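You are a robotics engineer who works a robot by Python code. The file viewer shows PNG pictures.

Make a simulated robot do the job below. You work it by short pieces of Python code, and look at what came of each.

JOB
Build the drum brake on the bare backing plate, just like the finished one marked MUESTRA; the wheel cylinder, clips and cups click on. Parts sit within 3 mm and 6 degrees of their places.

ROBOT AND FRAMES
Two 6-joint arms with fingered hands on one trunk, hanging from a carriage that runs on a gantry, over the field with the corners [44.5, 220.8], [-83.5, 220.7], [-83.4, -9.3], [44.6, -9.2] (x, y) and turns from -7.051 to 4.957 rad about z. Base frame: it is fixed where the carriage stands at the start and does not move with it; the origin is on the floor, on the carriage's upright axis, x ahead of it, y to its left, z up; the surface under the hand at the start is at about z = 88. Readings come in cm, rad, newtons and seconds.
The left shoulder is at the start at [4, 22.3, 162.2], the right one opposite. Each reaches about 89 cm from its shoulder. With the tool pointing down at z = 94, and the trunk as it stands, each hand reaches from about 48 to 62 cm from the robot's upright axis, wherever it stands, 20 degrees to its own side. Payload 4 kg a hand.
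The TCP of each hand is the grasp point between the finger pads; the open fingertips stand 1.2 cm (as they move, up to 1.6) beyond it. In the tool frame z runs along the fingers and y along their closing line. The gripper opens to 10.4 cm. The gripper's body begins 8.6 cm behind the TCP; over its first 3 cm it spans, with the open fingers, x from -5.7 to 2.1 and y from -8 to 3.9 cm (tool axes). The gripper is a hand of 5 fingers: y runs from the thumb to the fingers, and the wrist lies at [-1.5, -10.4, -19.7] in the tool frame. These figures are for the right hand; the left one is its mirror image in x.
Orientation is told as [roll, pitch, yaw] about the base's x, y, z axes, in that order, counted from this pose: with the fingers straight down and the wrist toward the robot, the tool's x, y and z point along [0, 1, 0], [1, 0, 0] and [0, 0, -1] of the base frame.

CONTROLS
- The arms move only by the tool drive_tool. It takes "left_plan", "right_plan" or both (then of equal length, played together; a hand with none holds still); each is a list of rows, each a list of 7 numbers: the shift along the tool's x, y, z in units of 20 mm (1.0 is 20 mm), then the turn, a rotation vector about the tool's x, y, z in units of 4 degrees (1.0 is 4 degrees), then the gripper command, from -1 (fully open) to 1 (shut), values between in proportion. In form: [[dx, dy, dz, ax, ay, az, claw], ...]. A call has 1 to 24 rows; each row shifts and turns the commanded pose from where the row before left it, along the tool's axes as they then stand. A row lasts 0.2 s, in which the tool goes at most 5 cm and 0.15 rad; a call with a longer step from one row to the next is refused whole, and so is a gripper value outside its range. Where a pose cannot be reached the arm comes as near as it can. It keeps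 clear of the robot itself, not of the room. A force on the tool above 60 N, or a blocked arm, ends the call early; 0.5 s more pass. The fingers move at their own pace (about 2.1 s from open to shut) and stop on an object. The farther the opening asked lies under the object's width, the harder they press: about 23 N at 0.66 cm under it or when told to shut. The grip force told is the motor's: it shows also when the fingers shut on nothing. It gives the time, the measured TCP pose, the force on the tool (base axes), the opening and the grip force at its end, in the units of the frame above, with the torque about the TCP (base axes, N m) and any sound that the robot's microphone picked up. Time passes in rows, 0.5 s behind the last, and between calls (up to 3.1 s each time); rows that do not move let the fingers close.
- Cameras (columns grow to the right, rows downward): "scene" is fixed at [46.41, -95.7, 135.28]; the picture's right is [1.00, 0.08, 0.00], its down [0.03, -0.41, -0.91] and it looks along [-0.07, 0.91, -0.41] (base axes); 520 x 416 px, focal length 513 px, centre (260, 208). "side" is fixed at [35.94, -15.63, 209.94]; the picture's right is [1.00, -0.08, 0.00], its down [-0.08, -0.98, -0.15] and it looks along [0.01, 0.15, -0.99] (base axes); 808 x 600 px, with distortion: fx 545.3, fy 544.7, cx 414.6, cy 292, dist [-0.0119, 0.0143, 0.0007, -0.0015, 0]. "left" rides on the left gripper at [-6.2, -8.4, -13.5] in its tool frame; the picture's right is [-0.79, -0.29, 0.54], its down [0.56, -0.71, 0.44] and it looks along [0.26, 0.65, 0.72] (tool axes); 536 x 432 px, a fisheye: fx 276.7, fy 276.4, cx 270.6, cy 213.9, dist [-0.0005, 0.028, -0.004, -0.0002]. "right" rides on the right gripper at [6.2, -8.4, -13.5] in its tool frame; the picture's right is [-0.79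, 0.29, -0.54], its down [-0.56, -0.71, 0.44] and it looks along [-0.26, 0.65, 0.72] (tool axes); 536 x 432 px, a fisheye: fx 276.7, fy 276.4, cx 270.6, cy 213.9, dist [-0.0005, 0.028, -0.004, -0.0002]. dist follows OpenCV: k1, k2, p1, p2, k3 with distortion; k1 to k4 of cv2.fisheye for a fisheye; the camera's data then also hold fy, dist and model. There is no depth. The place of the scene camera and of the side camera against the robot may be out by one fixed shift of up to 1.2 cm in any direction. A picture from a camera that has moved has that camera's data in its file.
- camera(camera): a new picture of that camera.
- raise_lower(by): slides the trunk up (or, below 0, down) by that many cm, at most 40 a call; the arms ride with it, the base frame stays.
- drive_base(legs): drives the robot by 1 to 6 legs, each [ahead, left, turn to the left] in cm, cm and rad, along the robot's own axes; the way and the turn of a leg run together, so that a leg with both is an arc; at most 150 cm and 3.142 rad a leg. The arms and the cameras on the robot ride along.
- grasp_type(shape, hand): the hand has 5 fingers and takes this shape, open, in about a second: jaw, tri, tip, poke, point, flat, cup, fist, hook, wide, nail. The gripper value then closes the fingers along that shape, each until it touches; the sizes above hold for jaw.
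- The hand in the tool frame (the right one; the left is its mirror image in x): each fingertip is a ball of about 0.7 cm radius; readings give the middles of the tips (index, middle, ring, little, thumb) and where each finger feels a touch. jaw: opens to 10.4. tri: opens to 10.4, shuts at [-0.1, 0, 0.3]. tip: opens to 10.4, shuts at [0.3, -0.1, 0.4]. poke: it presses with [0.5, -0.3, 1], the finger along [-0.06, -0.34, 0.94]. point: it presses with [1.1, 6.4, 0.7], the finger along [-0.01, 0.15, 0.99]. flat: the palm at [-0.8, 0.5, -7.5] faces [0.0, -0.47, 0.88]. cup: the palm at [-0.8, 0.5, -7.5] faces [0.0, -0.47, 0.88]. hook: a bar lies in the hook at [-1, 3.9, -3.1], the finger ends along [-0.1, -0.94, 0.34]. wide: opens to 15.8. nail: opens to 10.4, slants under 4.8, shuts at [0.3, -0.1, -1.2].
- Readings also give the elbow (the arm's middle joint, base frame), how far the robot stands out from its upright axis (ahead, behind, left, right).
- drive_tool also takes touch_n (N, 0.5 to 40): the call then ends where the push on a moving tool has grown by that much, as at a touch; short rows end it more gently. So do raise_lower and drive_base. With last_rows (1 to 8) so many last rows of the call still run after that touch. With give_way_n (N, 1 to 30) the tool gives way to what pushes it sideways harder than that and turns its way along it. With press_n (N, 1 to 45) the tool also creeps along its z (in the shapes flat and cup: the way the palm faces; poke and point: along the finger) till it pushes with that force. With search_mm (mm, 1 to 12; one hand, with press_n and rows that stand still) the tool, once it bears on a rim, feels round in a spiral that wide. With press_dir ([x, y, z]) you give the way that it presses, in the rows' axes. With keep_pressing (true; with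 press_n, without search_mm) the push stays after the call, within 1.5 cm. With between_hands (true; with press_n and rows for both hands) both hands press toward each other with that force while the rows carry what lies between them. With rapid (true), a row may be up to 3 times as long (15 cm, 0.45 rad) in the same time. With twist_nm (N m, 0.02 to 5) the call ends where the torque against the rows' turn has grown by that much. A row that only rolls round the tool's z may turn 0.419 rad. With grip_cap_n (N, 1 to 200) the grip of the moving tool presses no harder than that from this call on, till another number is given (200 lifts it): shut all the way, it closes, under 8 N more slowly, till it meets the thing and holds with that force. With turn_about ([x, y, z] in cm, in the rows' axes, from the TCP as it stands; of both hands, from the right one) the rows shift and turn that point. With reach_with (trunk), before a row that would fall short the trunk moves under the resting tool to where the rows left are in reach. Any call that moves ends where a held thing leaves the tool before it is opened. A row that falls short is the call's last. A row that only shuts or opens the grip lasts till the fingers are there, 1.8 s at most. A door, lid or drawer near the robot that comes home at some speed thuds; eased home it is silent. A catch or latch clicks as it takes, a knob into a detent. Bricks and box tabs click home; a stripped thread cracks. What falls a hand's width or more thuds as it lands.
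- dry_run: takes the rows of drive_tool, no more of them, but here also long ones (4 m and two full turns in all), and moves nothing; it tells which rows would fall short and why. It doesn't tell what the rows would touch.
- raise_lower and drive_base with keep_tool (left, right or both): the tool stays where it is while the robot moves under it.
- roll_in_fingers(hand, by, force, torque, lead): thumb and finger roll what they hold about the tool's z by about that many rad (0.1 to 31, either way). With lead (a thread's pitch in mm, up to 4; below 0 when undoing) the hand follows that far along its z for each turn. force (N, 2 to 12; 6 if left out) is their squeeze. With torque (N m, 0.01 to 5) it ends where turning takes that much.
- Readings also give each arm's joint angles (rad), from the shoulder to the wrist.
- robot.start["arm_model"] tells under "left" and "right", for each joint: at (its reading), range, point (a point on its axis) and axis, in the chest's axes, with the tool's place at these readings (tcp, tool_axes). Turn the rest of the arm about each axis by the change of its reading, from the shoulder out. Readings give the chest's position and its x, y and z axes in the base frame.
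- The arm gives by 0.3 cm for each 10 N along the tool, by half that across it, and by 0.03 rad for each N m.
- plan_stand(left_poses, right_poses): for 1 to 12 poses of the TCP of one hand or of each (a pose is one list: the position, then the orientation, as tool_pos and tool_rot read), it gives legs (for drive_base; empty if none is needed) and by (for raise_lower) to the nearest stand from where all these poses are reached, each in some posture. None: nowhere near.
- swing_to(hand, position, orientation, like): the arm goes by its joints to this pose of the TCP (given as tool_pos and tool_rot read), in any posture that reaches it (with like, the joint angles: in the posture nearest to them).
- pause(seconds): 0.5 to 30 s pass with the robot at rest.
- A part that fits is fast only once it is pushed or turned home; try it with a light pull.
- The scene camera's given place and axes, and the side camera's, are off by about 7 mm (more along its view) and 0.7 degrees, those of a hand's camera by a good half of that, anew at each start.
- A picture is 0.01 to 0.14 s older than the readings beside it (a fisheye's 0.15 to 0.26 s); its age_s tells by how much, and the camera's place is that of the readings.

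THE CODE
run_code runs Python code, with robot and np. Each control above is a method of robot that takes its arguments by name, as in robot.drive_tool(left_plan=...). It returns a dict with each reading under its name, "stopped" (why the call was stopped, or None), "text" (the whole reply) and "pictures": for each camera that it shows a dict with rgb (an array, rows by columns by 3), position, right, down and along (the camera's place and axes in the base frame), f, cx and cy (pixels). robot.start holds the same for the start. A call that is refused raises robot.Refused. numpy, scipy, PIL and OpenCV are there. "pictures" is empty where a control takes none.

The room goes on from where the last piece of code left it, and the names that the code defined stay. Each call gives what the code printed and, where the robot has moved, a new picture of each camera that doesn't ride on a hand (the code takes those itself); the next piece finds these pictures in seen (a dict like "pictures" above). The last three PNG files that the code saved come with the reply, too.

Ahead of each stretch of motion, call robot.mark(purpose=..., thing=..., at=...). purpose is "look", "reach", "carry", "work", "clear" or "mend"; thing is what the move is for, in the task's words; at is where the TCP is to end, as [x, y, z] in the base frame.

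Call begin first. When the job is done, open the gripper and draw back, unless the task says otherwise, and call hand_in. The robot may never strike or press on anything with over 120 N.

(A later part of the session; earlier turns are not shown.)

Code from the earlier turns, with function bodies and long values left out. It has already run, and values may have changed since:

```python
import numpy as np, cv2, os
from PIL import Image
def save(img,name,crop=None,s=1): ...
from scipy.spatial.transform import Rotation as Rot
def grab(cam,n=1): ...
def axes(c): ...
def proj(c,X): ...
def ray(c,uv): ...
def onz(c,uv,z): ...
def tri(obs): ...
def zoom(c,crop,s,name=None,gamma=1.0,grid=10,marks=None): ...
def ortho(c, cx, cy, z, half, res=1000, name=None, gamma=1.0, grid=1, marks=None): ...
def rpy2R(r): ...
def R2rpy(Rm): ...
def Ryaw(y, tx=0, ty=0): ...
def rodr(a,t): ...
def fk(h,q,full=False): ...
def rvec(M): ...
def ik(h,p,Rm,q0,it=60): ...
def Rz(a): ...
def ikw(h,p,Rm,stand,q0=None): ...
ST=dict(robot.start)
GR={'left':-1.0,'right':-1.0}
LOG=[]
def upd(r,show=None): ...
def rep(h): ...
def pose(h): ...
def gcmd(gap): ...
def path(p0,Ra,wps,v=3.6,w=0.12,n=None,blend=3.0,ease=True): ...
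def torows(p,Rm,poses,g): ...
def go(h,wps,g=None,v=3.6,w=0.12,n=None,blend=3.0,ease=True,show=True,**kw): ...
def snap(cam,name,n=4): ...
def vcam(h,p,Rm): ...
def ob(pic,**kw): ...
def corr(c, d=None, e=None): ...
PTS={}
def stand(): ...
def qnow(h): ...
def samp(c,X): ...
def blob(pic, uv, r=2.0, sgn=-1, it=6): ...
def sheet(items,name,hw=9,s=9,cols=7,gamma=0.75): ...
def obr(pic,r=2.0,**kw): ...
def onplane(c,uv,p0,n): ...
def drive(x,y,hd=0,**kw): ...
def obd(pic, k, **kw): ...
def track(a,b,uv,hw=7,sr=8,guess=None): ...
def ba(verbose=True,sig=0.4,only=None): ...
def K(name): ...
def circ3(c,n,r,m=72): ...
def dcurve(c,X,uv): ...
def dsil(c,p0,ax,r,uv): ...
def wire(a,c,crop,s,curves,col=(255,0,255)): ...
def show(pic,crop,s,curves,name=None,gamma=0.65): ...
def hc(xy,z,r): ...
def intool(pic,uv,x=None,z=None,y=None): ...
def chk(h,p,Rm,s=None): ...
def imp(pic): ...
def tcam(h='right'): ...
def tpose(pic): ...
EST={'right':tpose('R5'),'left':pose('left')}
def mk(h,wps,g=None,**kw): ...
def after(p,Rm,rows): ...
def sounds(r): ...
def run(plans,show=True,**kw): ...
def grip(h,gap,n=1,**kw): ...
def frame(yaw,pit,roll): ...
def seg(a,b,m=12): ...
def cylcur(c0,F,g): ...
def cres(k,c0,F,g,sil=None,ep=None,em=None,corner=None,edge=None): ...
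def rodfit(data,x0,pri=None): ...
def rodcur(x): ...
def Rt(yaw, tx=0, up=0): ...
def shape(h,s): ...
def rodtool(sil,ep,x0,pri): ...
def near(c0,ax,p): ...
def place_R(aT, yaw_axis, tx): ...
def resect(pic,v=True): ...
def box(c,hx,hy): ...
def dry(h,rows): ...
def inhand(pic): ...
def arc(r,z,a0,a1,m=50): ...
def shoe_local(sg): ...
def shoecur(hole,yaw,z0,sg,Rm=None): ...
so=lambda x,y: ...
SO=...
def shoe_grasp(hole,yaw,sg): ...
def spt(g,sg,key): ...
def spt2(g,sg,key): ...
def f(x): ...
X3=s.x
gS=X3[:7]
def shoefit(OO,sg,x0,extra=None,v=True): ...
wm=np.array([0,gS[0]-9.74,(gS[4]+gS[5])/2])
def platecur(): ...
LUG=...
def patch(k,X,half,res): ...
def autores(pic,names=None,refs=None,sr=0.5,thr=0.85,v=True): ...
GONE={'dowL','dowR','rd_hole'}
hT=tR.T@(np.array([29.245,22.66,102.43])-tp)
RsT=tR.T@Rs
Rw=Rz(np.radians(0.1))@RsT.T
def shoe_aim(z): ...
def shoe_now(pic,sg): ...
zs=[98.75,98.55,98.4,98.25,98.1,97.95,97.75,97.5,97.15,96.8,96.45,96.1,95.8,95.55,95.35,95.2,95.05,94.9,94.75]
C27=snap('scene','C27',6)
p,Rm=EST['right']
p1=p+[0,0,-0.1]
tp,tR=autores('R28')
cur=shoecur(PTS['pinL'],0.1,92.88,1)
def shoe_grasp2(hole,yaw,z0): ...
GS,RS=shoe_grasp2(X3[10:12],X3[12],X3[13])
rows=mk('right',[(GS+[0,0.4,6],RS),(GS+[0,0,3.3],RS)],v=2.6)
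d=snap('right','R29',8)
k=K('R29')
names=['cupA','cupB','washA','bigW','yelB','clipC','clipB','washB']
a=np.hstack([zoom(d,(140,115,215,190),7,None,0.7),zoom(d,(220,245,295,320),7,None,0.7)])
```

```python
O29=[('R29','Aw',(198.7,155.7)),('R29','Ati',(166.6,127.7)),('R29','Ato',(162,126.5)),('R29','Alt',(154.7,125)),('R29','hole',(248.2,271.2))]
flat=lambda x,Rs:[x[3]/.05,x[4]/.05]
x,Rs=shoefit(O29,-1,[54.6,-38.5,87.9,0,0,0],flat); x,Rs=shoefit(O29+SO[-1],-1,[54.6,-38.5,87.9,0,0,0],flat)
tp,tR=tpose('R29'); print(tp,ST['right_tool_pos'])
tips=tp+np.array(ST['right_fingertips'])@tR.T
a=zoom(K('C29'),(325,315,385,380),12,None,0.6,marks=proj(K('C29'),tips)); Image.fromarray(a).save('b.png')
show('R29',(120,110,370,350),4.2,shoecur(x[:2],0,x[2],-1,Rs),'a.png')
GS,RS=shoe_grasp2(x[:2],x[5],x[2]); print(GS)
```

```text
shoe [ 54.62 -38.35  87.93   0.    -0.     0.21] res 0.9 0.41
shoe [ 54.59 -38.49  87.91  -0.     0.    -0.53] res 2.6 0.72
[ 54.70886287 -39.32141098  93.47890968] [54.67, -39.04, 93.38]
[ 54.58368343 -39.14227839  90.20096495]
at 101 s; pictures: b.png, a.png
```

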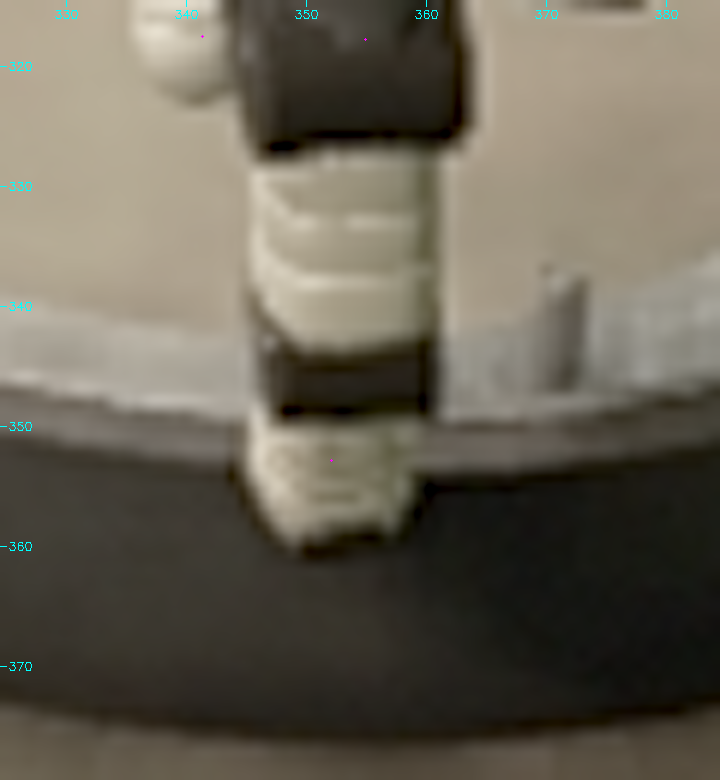

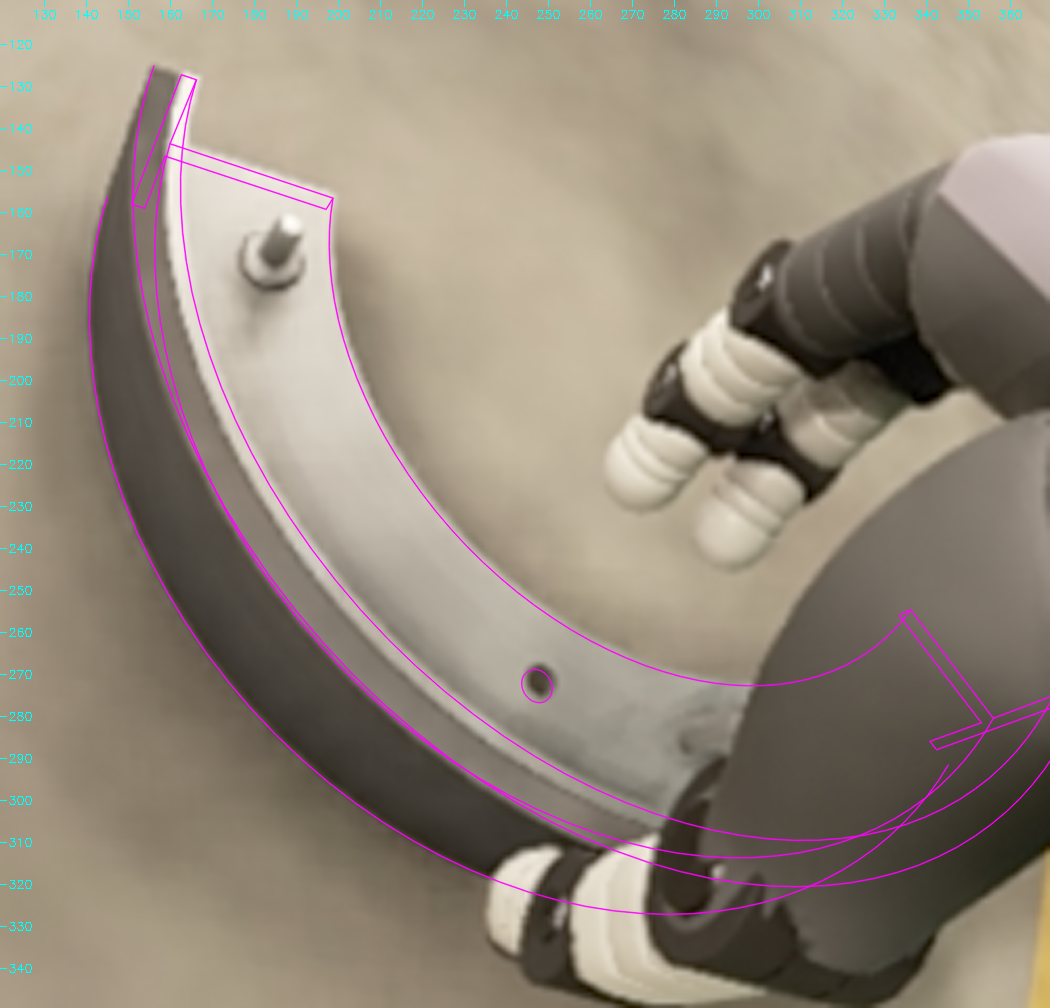

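```python
PTS['dk_hole']=onz(K('R29'),(248.2,271.2),x[2]+gS[5]); ob('R29',dk_hole=(248.2,271.2))
PTS['dk_Aw']=onz(K('R29'),(198.7,155.7),x[2]+gS[5]); ob('R29',dk_Aw=(198.7,155.7))
XD=x.copy(); GS[1]+=0.07
EST['right']=(tp,tR)
robot.mark(purpose='reach',thing='dark-lined brake shoe',at=GS.round(1).tolist())
go('right',[(GS,RS)],v=1.2,touch_n=5)
d=snap('right','R30',6); tp,tR=autores('R30',sr=0.7); print(tp,GS)
edge=XD[:3]+Rz(np.radians(XD[5]))@(wm*[1,-1,1]); print('edge in tool',tR.T@(edge-tp))
show('R30',(120,90,370,350),4,shoecur(x[:2],0,x[2],-1,Rs),'a.png')
```

```text
> right joints allow a turn about the tool's z of: [4.363, -1.396]
right t 102.4 pos [54.35, -38.89, 90.17] rpy [ 0.5  0.  89.7] F [-0.2, -0.4, 0.4] gap 5.81 grip 0.1 q [ 0.21  0.25  0.    1.09  0.9  -1.44 -1.82]
   read - aim [-0.23  0.18 -0.03  0.    0.46  0.2 ] T [-0.02, -0.03, 0.04]
R30 [ 0.09  0.03 -0.07] [-0.1   0.04  0.01] {'yelB': 0.2, 'cupB': 0.3, 'dk_hole': 0.4, 'dk_Aw': 0.2}
[ 54.43872836 -38.94320943  90.31484645] [ 54.58368343 -39.07227839  90.20096495]
edge in tool [-0.15355019  1.80206668  0.49261513]
at 102 s; pictures: scene, side, a.png
```

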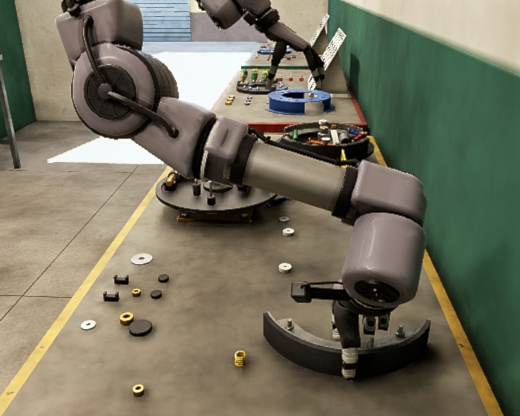

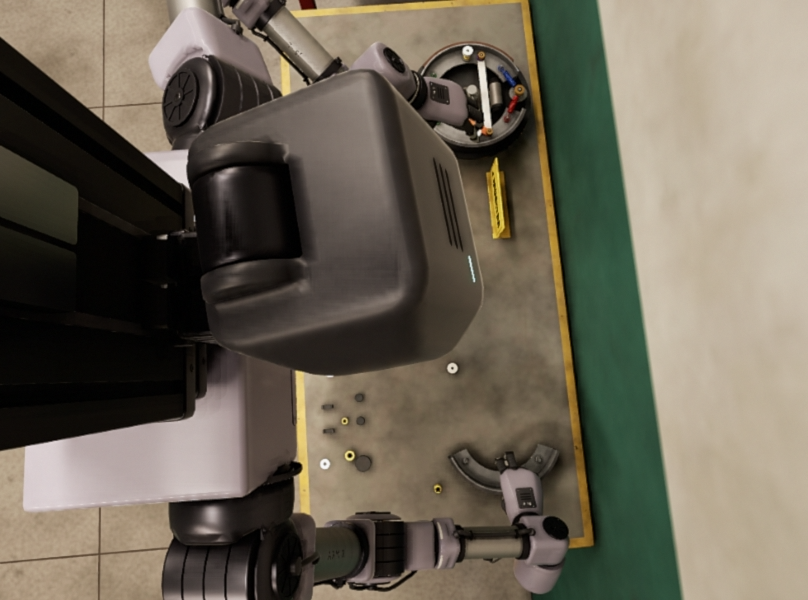

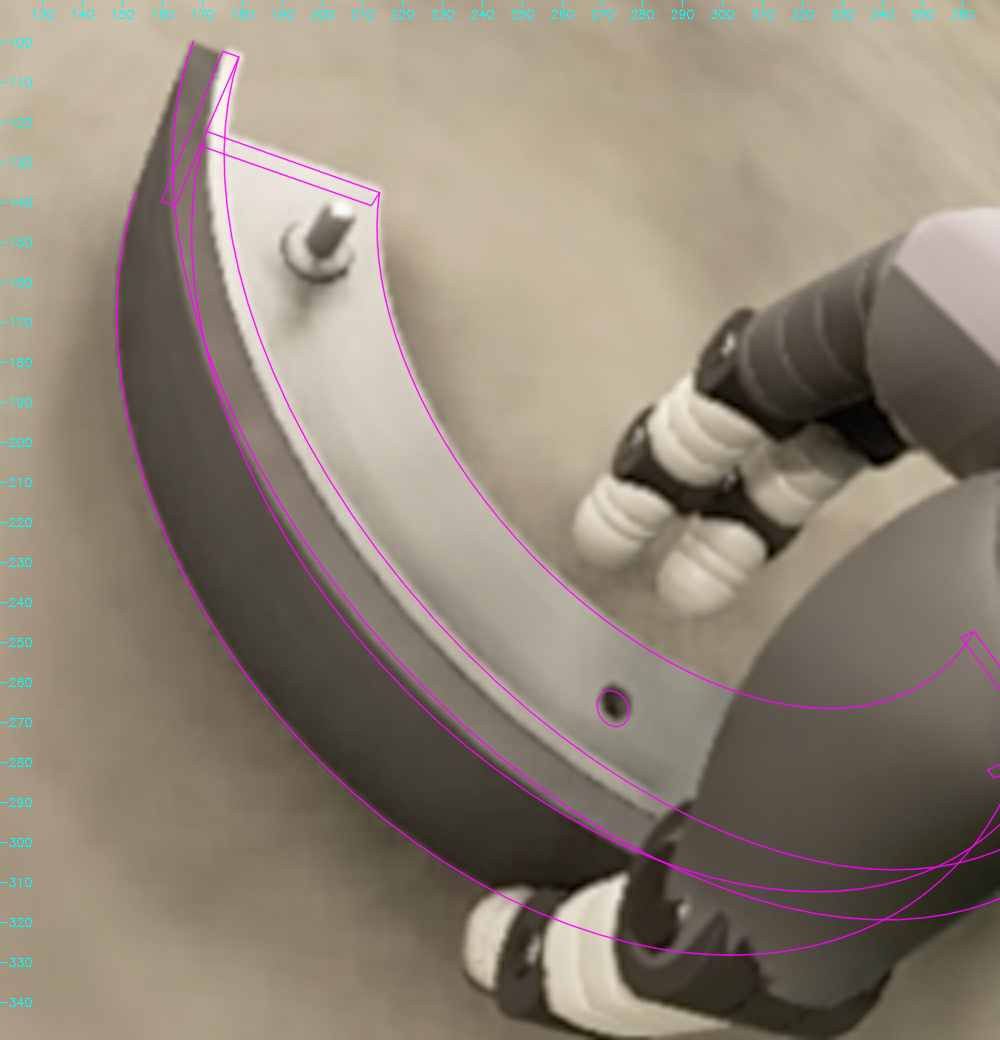

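```python
EST['right']=(tp,tR)
go('right',[(tp+[0.1,-0.1,-0.08],tR)],n=2,g=gcmd(5.0),show=False)
r=grip('right',2.0,grip_cap_n=20); print(ST['right_fingertips'])
p,Rm=EST['right']
robot.mark(purpose='carry',thing='dark-lined brake shoe',at=[29.6,2.2,95.2])
go('right',[(p+[0,0,1.2],Rm)],n=4); print(ST['right_fingertips'])
d2=snap('right','R31',3); C31=snap('scene','C31',4)
zoom(d2,(120,80,370,350),4,'a.png',0.65,grid=20); zoom(C31,(255,290,445,385),5.6,'b.png',0.6)
```

```text
> right joints allow a turn about the tool's z of: [4.363, -1.047]
  > right_mean force: [-0.22, -0.39, 0.04]
  > right_touch: [[0.73, 2.09, 0.27], [-1.1, 2.13, 0.29], -, -, [-0.13, -2.31, 0.33]]
  > right joints allow a turn about the tool's z of: [4.363, -1.047]
right t 105.0 pos [54.42, -39.07, 90.18] rpy [ 0.5  0.1 89.7] F [-1.2, -0.8, -0.1] gap 3.53 grip 20.0 q [ 0.22  0.25  0.    1.07  0.9  -1.44 -1.83]
   read - aim [-0.12 -0.03 -0.05 -0.1   0.13  0.07] T [-0.06, -0.05, -0.03]
[[0.83, 2.5, 0.41], [-1.05, 2.49, 0.42], [-2.59, -0.65, -6.18], [-4.18, -1.05, -6.65], [-0.03, -2.72, 0.27]]
  > right_touch: [[0.79, 2.09, 0.42], [-1.11, 2.1, 0.5], -, -, [-0.21, -2.39, 0.32]]
  > right joints allow a turn about the tool's z of: [4.538, -1.396]
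right t 106.3 pos [54.49, -38.95, 91.29] rpy [ 0.5  0.1 89.7] F [0.3, 0.1, -6.0] gap 3.52 grip 20.3 q [ 0.2   0.26  0.    1.14  0.9  -1.47 -1.78]
   read - aim [-0.05  0.09 -0.14 -0.1   0.13  0.07] T [-0.12, 0.02, 0.01]
[[0.83, 2.5, 0.41], [-1.05, 2.49, 0.42], [-2.71, -0.57, -6.48], [-4.29, -0.71, -7.03], [-0.03, -2.72, 0.27]]
at 106 s; pictures: scene, side, a.png, b.png
```

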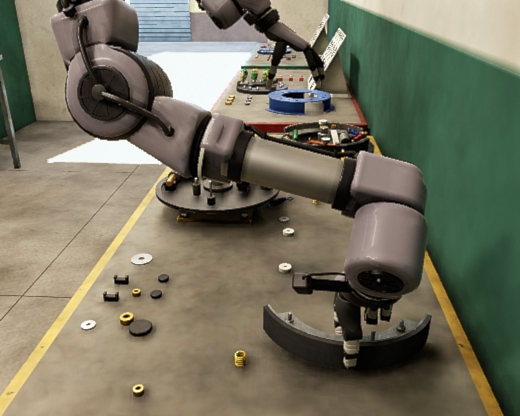

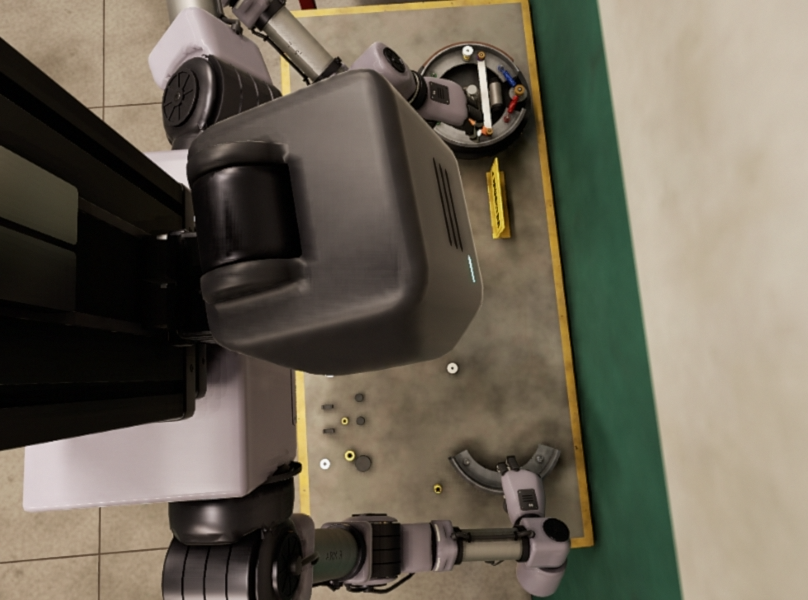

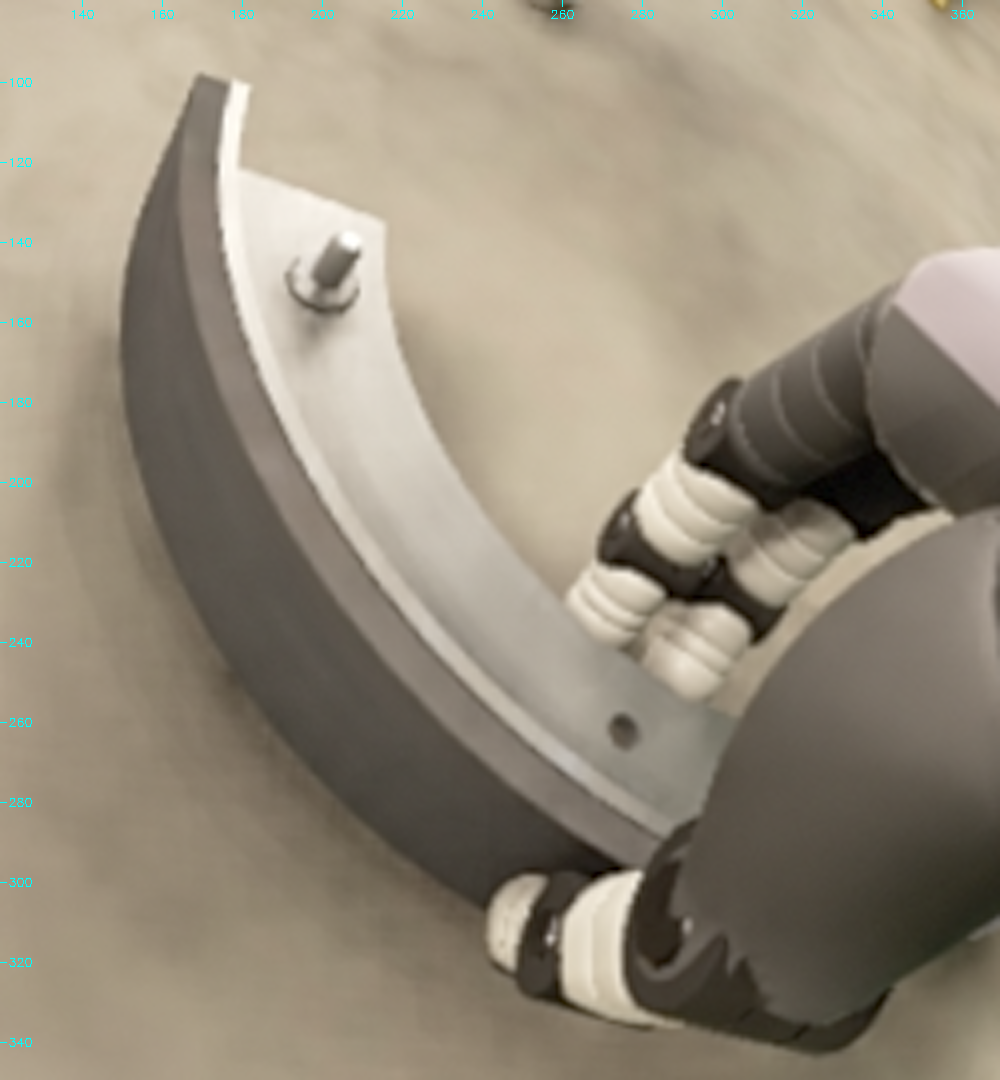

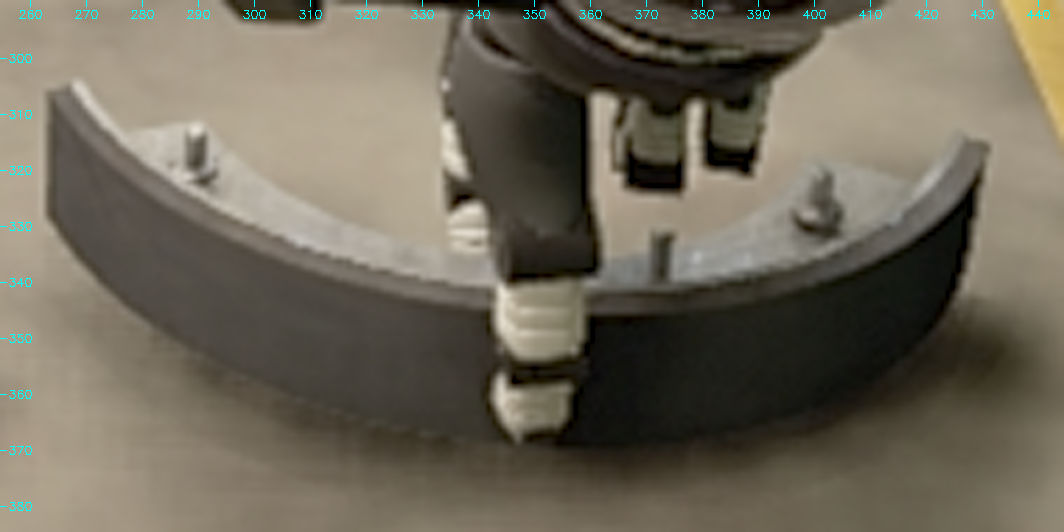

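```python
p,Rm=EST['right']
go('right',[(p+[0,0,11.0],Ryaw(90))],v=1.9)
p=np.array(ST['right_tool_pos']); s=stand()
drive(s[0]+29.6-p[0],s[1]+2.3-p[1]); rep('right'); sounds(LOG[-1]); EST['right']=pose('right')
d=snap('right','R32',8); C32=snap('scene','C32',8); S32=snap('side','S32',6)
GONE|={'dk_hole','dk_Aw'}
k=K('R32'); names=['spindle','anchor','pinR','pinL','post','washA','cupA','levA','redBig','grA']+list(LUG)
sheet([('R32',n,proj(k,PTS[n])[0]) for n in names],'c.png',hw=11,s=9,cols=5)
zoom(d,(90,60,370,350),3.7,'a.png',0.65,grid=20); zoom(C32,(150,130,290,215),7.5,'b.png',0.6)
```

```text
> right_touch: [[0.72, 2.12, 0.39], [-1.09, 2.09, 0.47], -, -, [-0.09, -2.4, 0.32]]
  > right joints allow a turn about the tool's z of: [2.793, -0.524]
right t 109.1 pos [54.51, -38.82, 102.32] rpy [ 0.1 -0.3 89.8] F [1.1, 0.1, -5.4] gap 3.52 grip 20.4 q [ 0.09  0.36  0.    1.62  1.02 -1.67 -1.48]
   read - aim [-0.03  0.22 -0.11  0.29  0.11 -0.16] T [-0.11, -0.01, -0.02]
stand [-10.24  32.6  156.23  -0.36]
right t 112.1 pos [29.4, 2.93, 102.38] rpy [ 0.1 -0.2 89.8] F [0.8, 0.4, -6.4] gap 3.49 grip 20.1 q [ 0.09  0.36  0.    1.62  1.02 -1.67 -1.48]
  > right_touch: [[0.87, 2.09, 0.41], [-1.12, 2.06, 0.38], -, -, [-0.04, -2.35, 0.33]]
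at 112 s; pictures: scene, side, c.png, a.png, b.png
```

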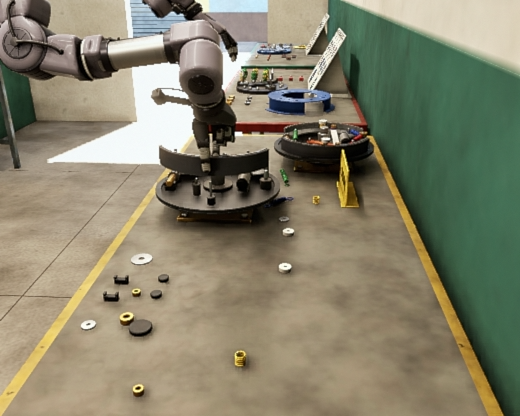

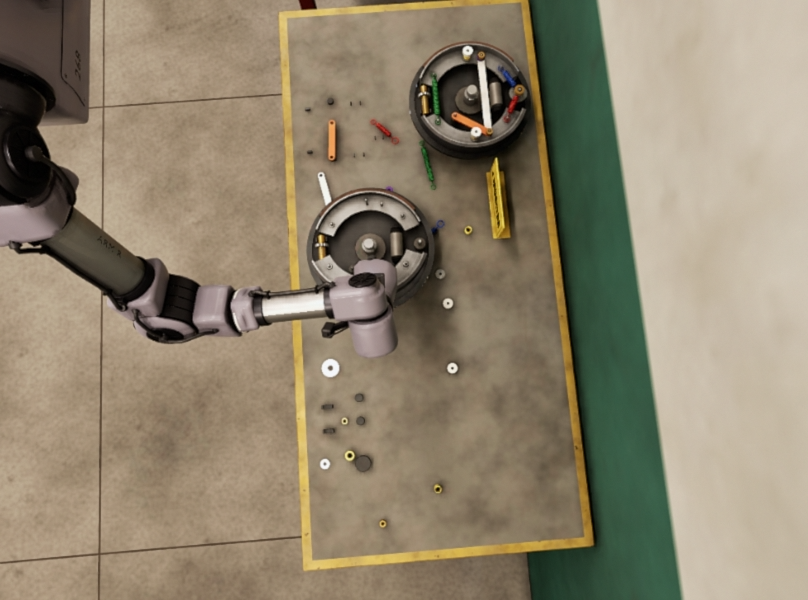

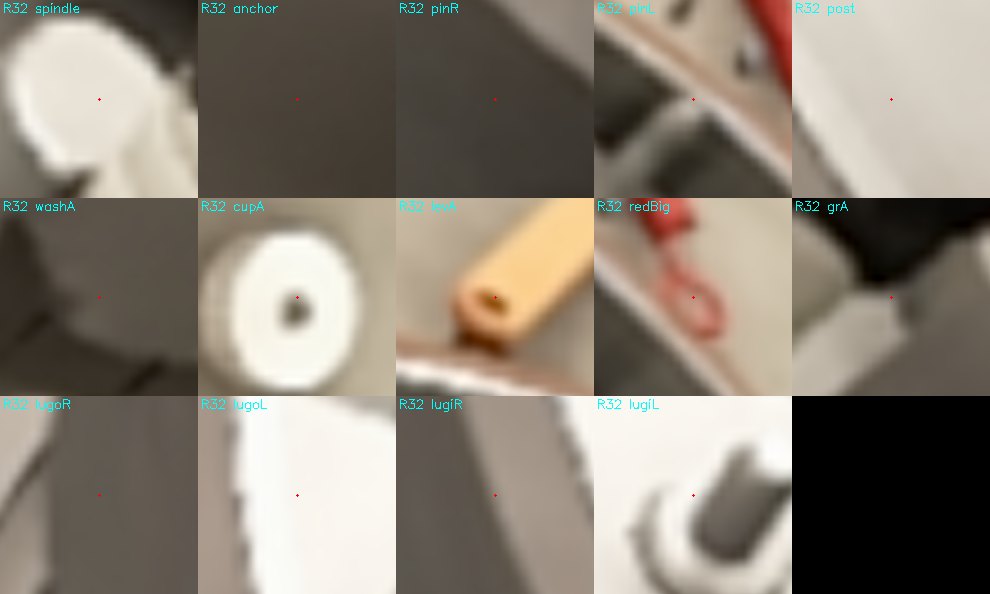

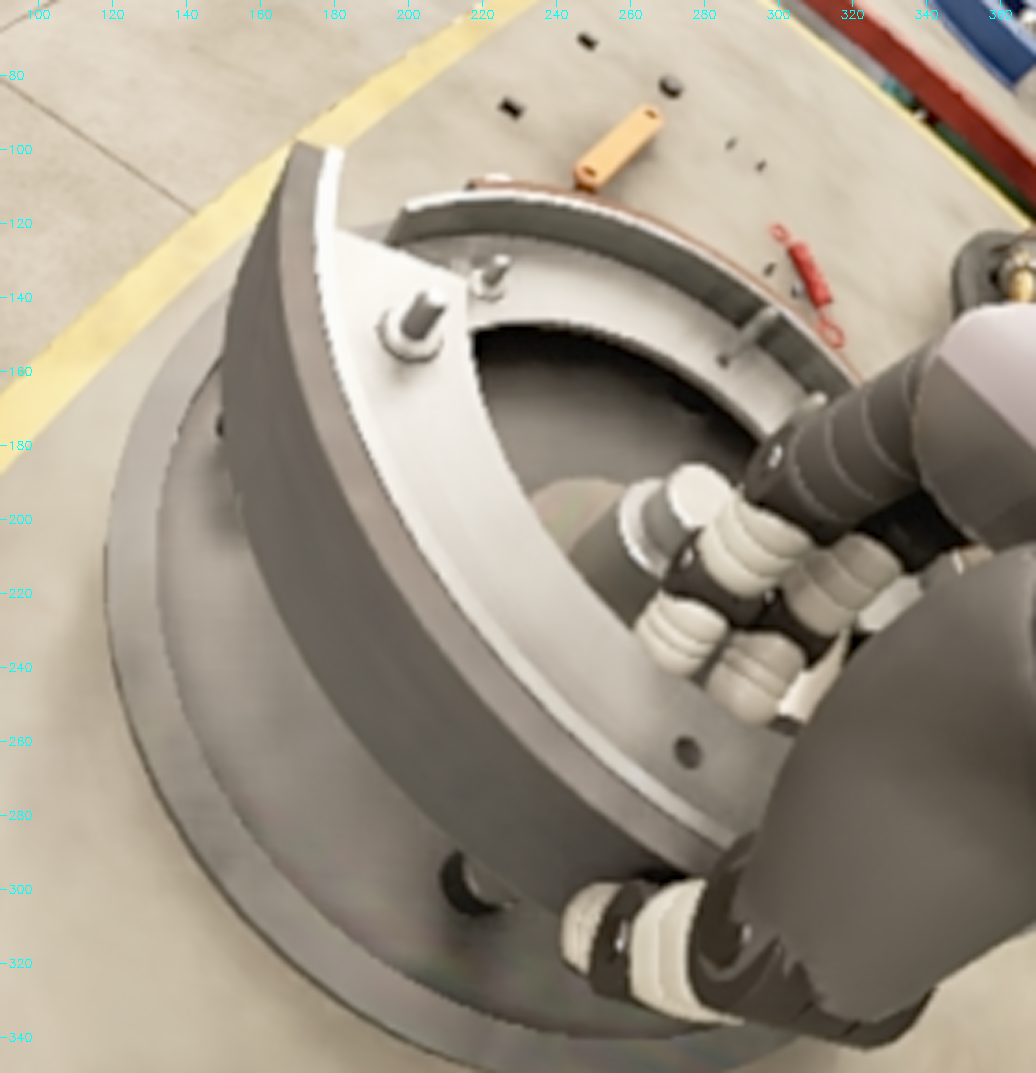

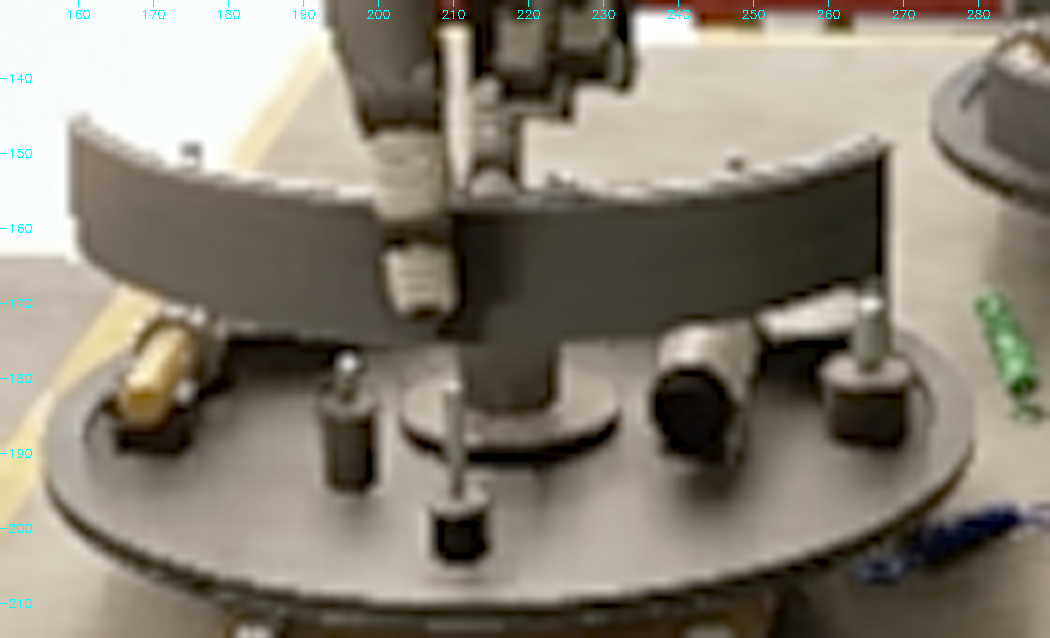

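```python
obd('R32',k,cupA=(-3,15),levA=(-2,5),redBig=(0,7),pinL=(-5,5),spindle=(-14,0)); ob('R32',redSm=(299.8,122.3))
resect('R32')
show('R32',(90,60,400,400),3.1,platecur()+[hc(PTS['pinR'],92.9,.82)]+shoecur(PTS['pinL'],0.1,92.88,1),'a.png',0.6)
a=np.hstack([zoom(d,(150,88,230,168),6.5,None,0.9),zoom(d,(235,230,315,310),6.5,None,0.7)]); Image.fromarray(a).save('b.png')
zoom(S32,(305,235,440,305),8,'c.png',0.7)
```

```text
R32 [0.08 0.01 0.08] [ 0.15  0.   -0.01] {'spindle': 0.9, 'pinL': 0.1, 'cupA': 0.7, 'redBig': 0.4, 'redSm': 0.2, 'levA': 0.2}
at 112 s; pictures: a.png, b.png, c.png
```

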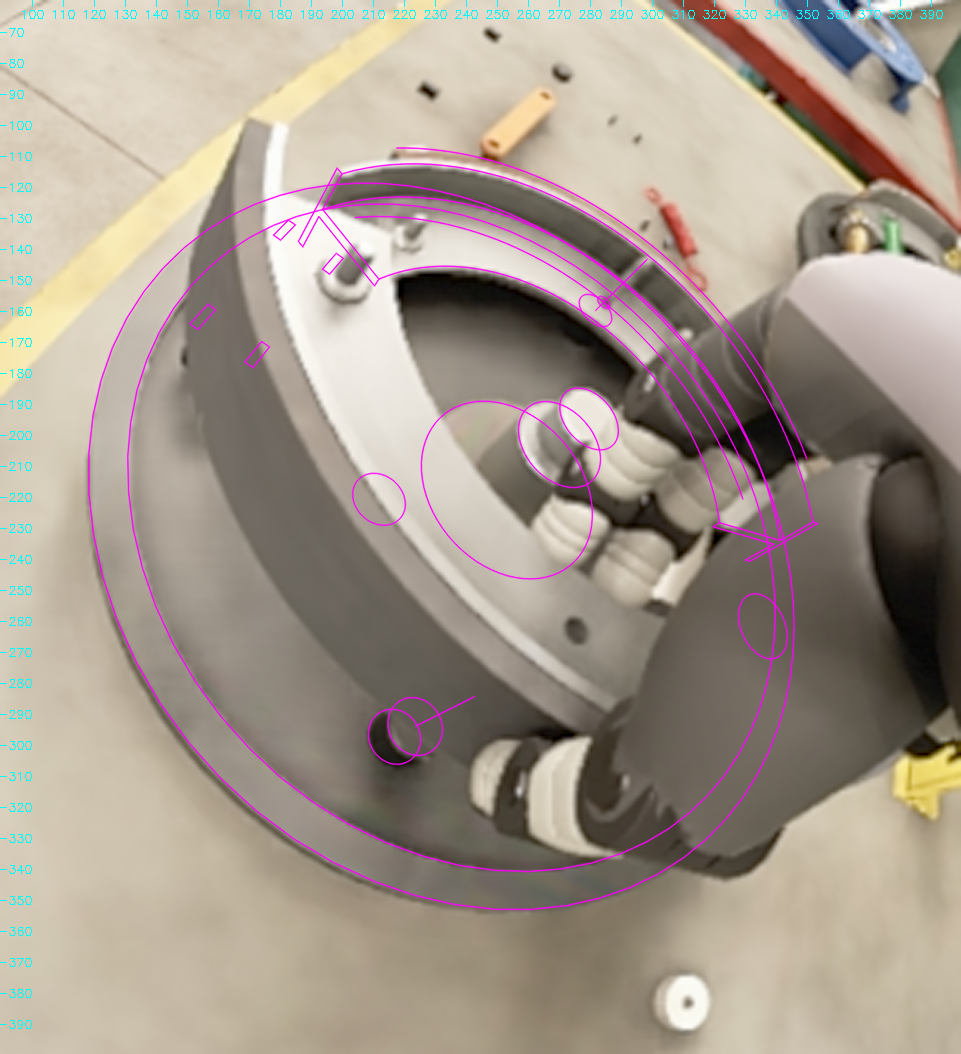

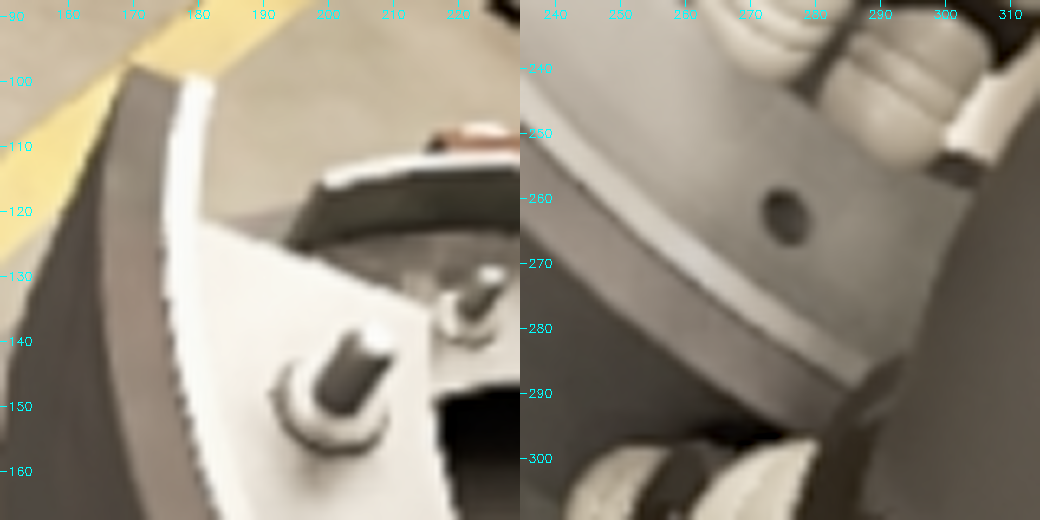

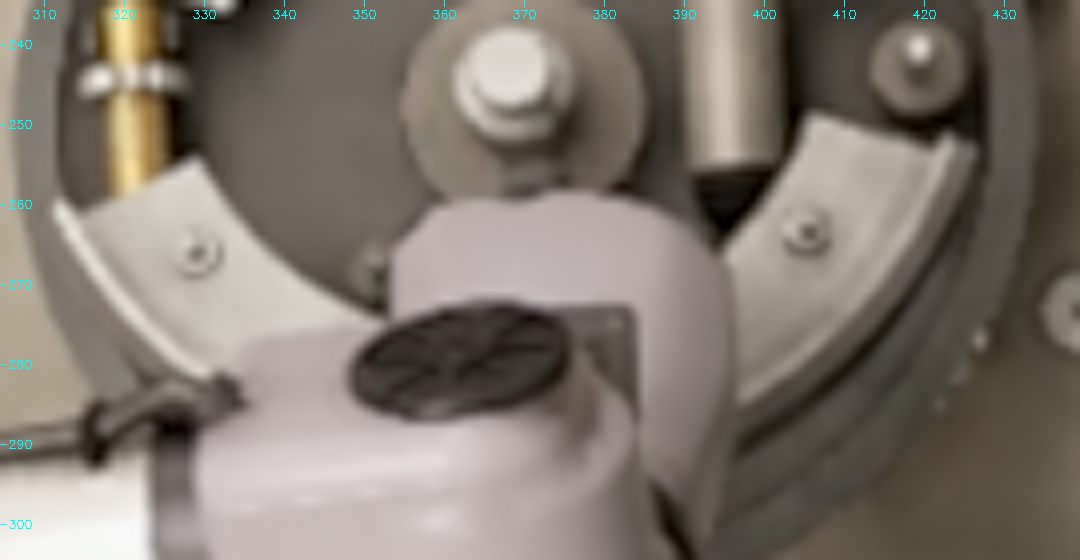

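```python
O32=[('R32','Aw',(215.7,135.3)),('R32','Ati',(182.3,100)),('R32','Ato',(177.3,98.3)),('R32','Alt',(169.3,97.3)),('R32','hole',(275.4,262.9)),
('S32','Aw',(329,253.7)),('S32','Bw',(406,248.3)),('S32','At',(311.7,259.5)),('S32','Bt',(423,251.3)),('S32','Blt',(426.3,252.3)),('C32','Alt',(158.7,145.3)),('C32','Alb',(159.5,161.5)),('C32','Blt',(267.7,149))]
tp,tR=tpose('R32'); wd=wm*[1,-1,1]
def ex(x,Rs):
    e=tR.T@(x[:3]+Rs@wd-tp); cur=shoecur(x[:2],0,x[2],-1,Rs)
    return np.r_[(e[2]-0.42)/.08,dcurve(K('C32'),cur[3],[(185,155),(215,157.2),(245,154.7)]),dcurve(K('C32'),cur[4],[(185,172.7),(200,175.3),(232,174.7),(250,171.8)])]
x,Rs=shoefit(O32,-1,[29.4,3.5,100.1,0,0,0],ex); print('edge in tool',tR.T@(x[:3]+Rs@wd-tp))
hole=x[:3]+Rs@[0,0,gS[5]]; hr=onz(K('R32'),(275.4,262.9),hole[2]); print('hole',hole,'ray',hr,'pin',PTS['pinR'])
cur=shoecur(x[:2],0,x[2],-1,Rs)
a=show('S32',(305,235,440,305),8,cur); b=show('C32',(150,130,285,200),8,cur); Image.fromarray(np.vstack([a,b])).save('a.png'); show('R32',(130,80,330,320),4,cur,'b.png')
```

```text
shoe [29.59  3.41 99.93 -1.02  0.98  0.47] res 1.7 0.59
edge in tool [-0.17688822  2.09847595  0.4517759 ]
hole [ 29.62219499   3.45134522 102.03402857] ray [ 29.64085668   3.44858627 102.03402857] pin [29.57833666  2.98226335 97.93867657]
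at 112 s; pictures: a.png, b.png
```

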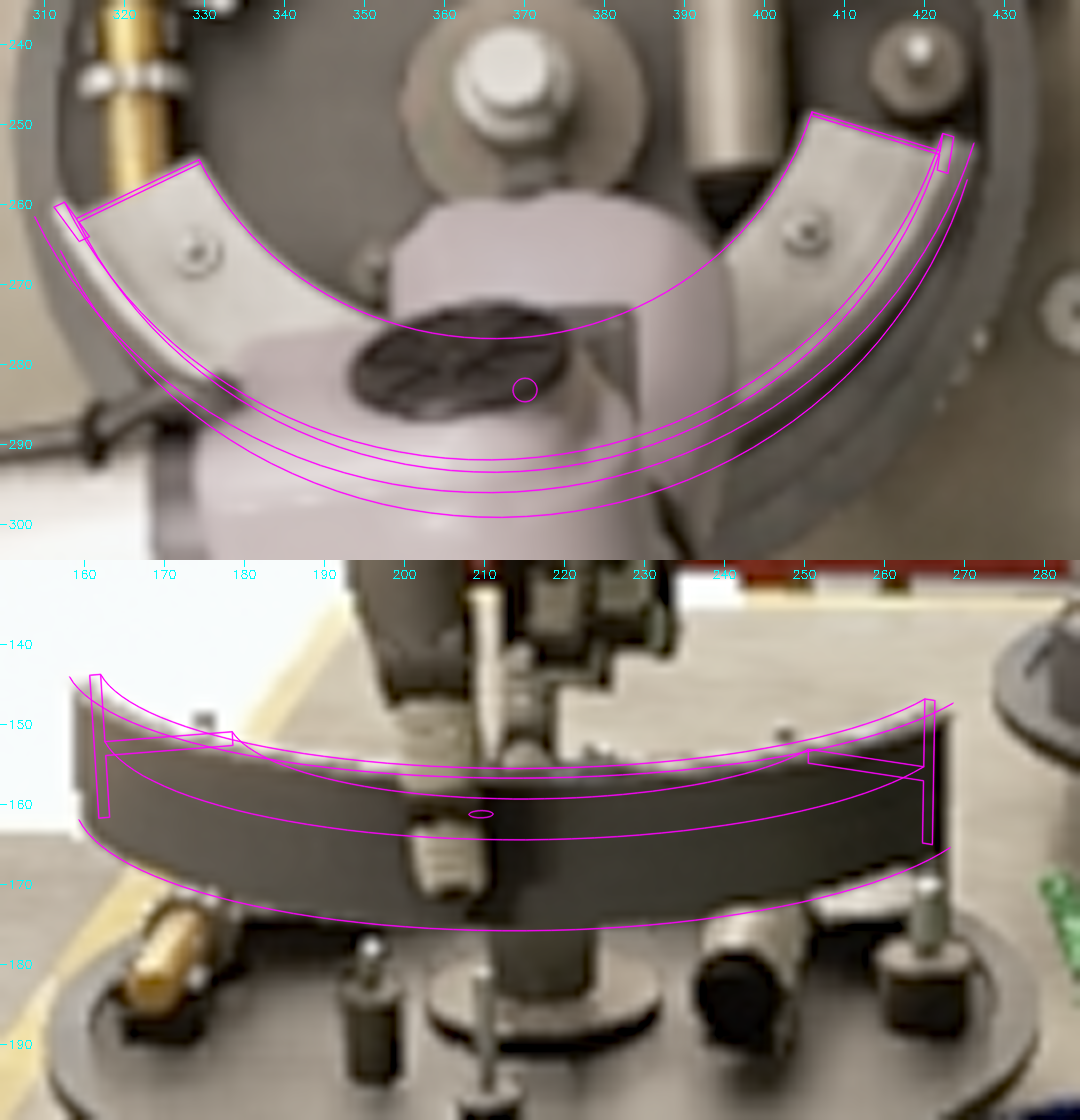

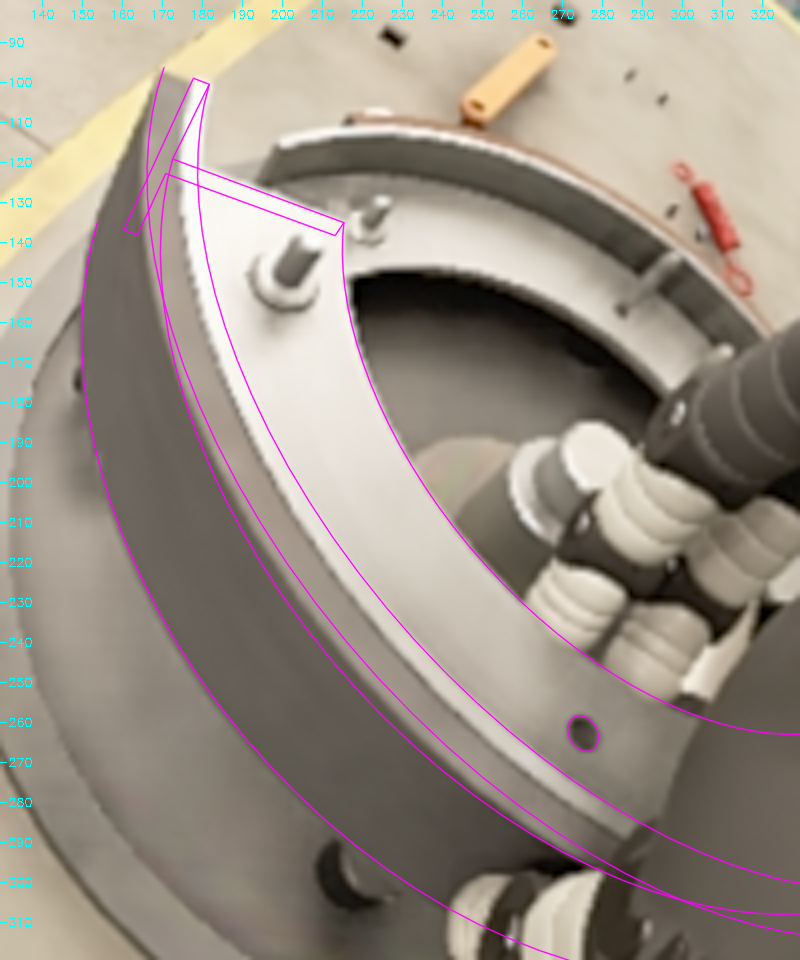

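```python
hT=tR.T@(np.array([29.635,3.45,102.03])-tp); RsT=tR.T@Rs
Rw=Rz(np.radians(0.15))@RsT.T
def shoe_aim(z): return np.r_[PTS['pinR'][:2],z]-Rw@hT
EST['right']=(tp,tR); print(shoe_aim(98.8),np.degrees(R2rpy(Rw)))
go('right',[(shoe_aim(98.85),Rw)],v=1.3)
d=snap('right','R33',6); C33=snap('scene','C33',6); S33=snap('side','S33',6); tp,tR=autores('R33')
print('hole',tp+tR@hT,'pin',PTS['pinR'],'shoe rot',Rot.from_matrix(tR@RsT).as_euler('xyz',degrees=True))
show('R33',(90,50,400,400),3.1,platecur()+[hc(PTS['pinR'],92.9,.82)]+shoe_now('R33',-1),'c.png',0.55)
cur=shoe_now('R33',-1); a=show('S33',(305,235,440,305),8,cur); b=show('C33',(150,140,285,210),8,cur); Image.fromarray(np.vstack([a,b])).save('a.png')
```

```text
[29.35789378  2.22501288 99.01261746] [-0.94252945 -1.30203463 89.46286666]
  > right_touch: [[0.8, 2.1, 0.38], [-1.08, 2.04, 0.48], -, -, [0.0, -2.45, 0.33]]
  > right joints allow a turn about the tool's z of: [4.189, -0.698]
right t 114.4 pos [29.33, 2.29, 99.09] rpy [-0.8 -1.3 89.3] F [-0.7, -0.1, -6.3] gap 3.49 grip 20.0 q [ 0.09  0.36  0.    1.51  1.03 -1.59 -1.57]
   read - aim [-0.03  0.06  0.03  0.02  0.14 -0.19] T [-0.09, 0.01, -0.04]
R33 [ 0.01 -0.02  0.06] [0.08 0.02 0.2 ] {'pinL': 0.6, 'cupA': 0.6}
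hole [29.56477474  2.9517862  99.05438103] pin [29.57833666  2.98226335 97.93867657] shoe rot [ 0.14129482  0.09664598 -0.08039263]
at 114 s; pictures: scene, side, c.png, a.png
```

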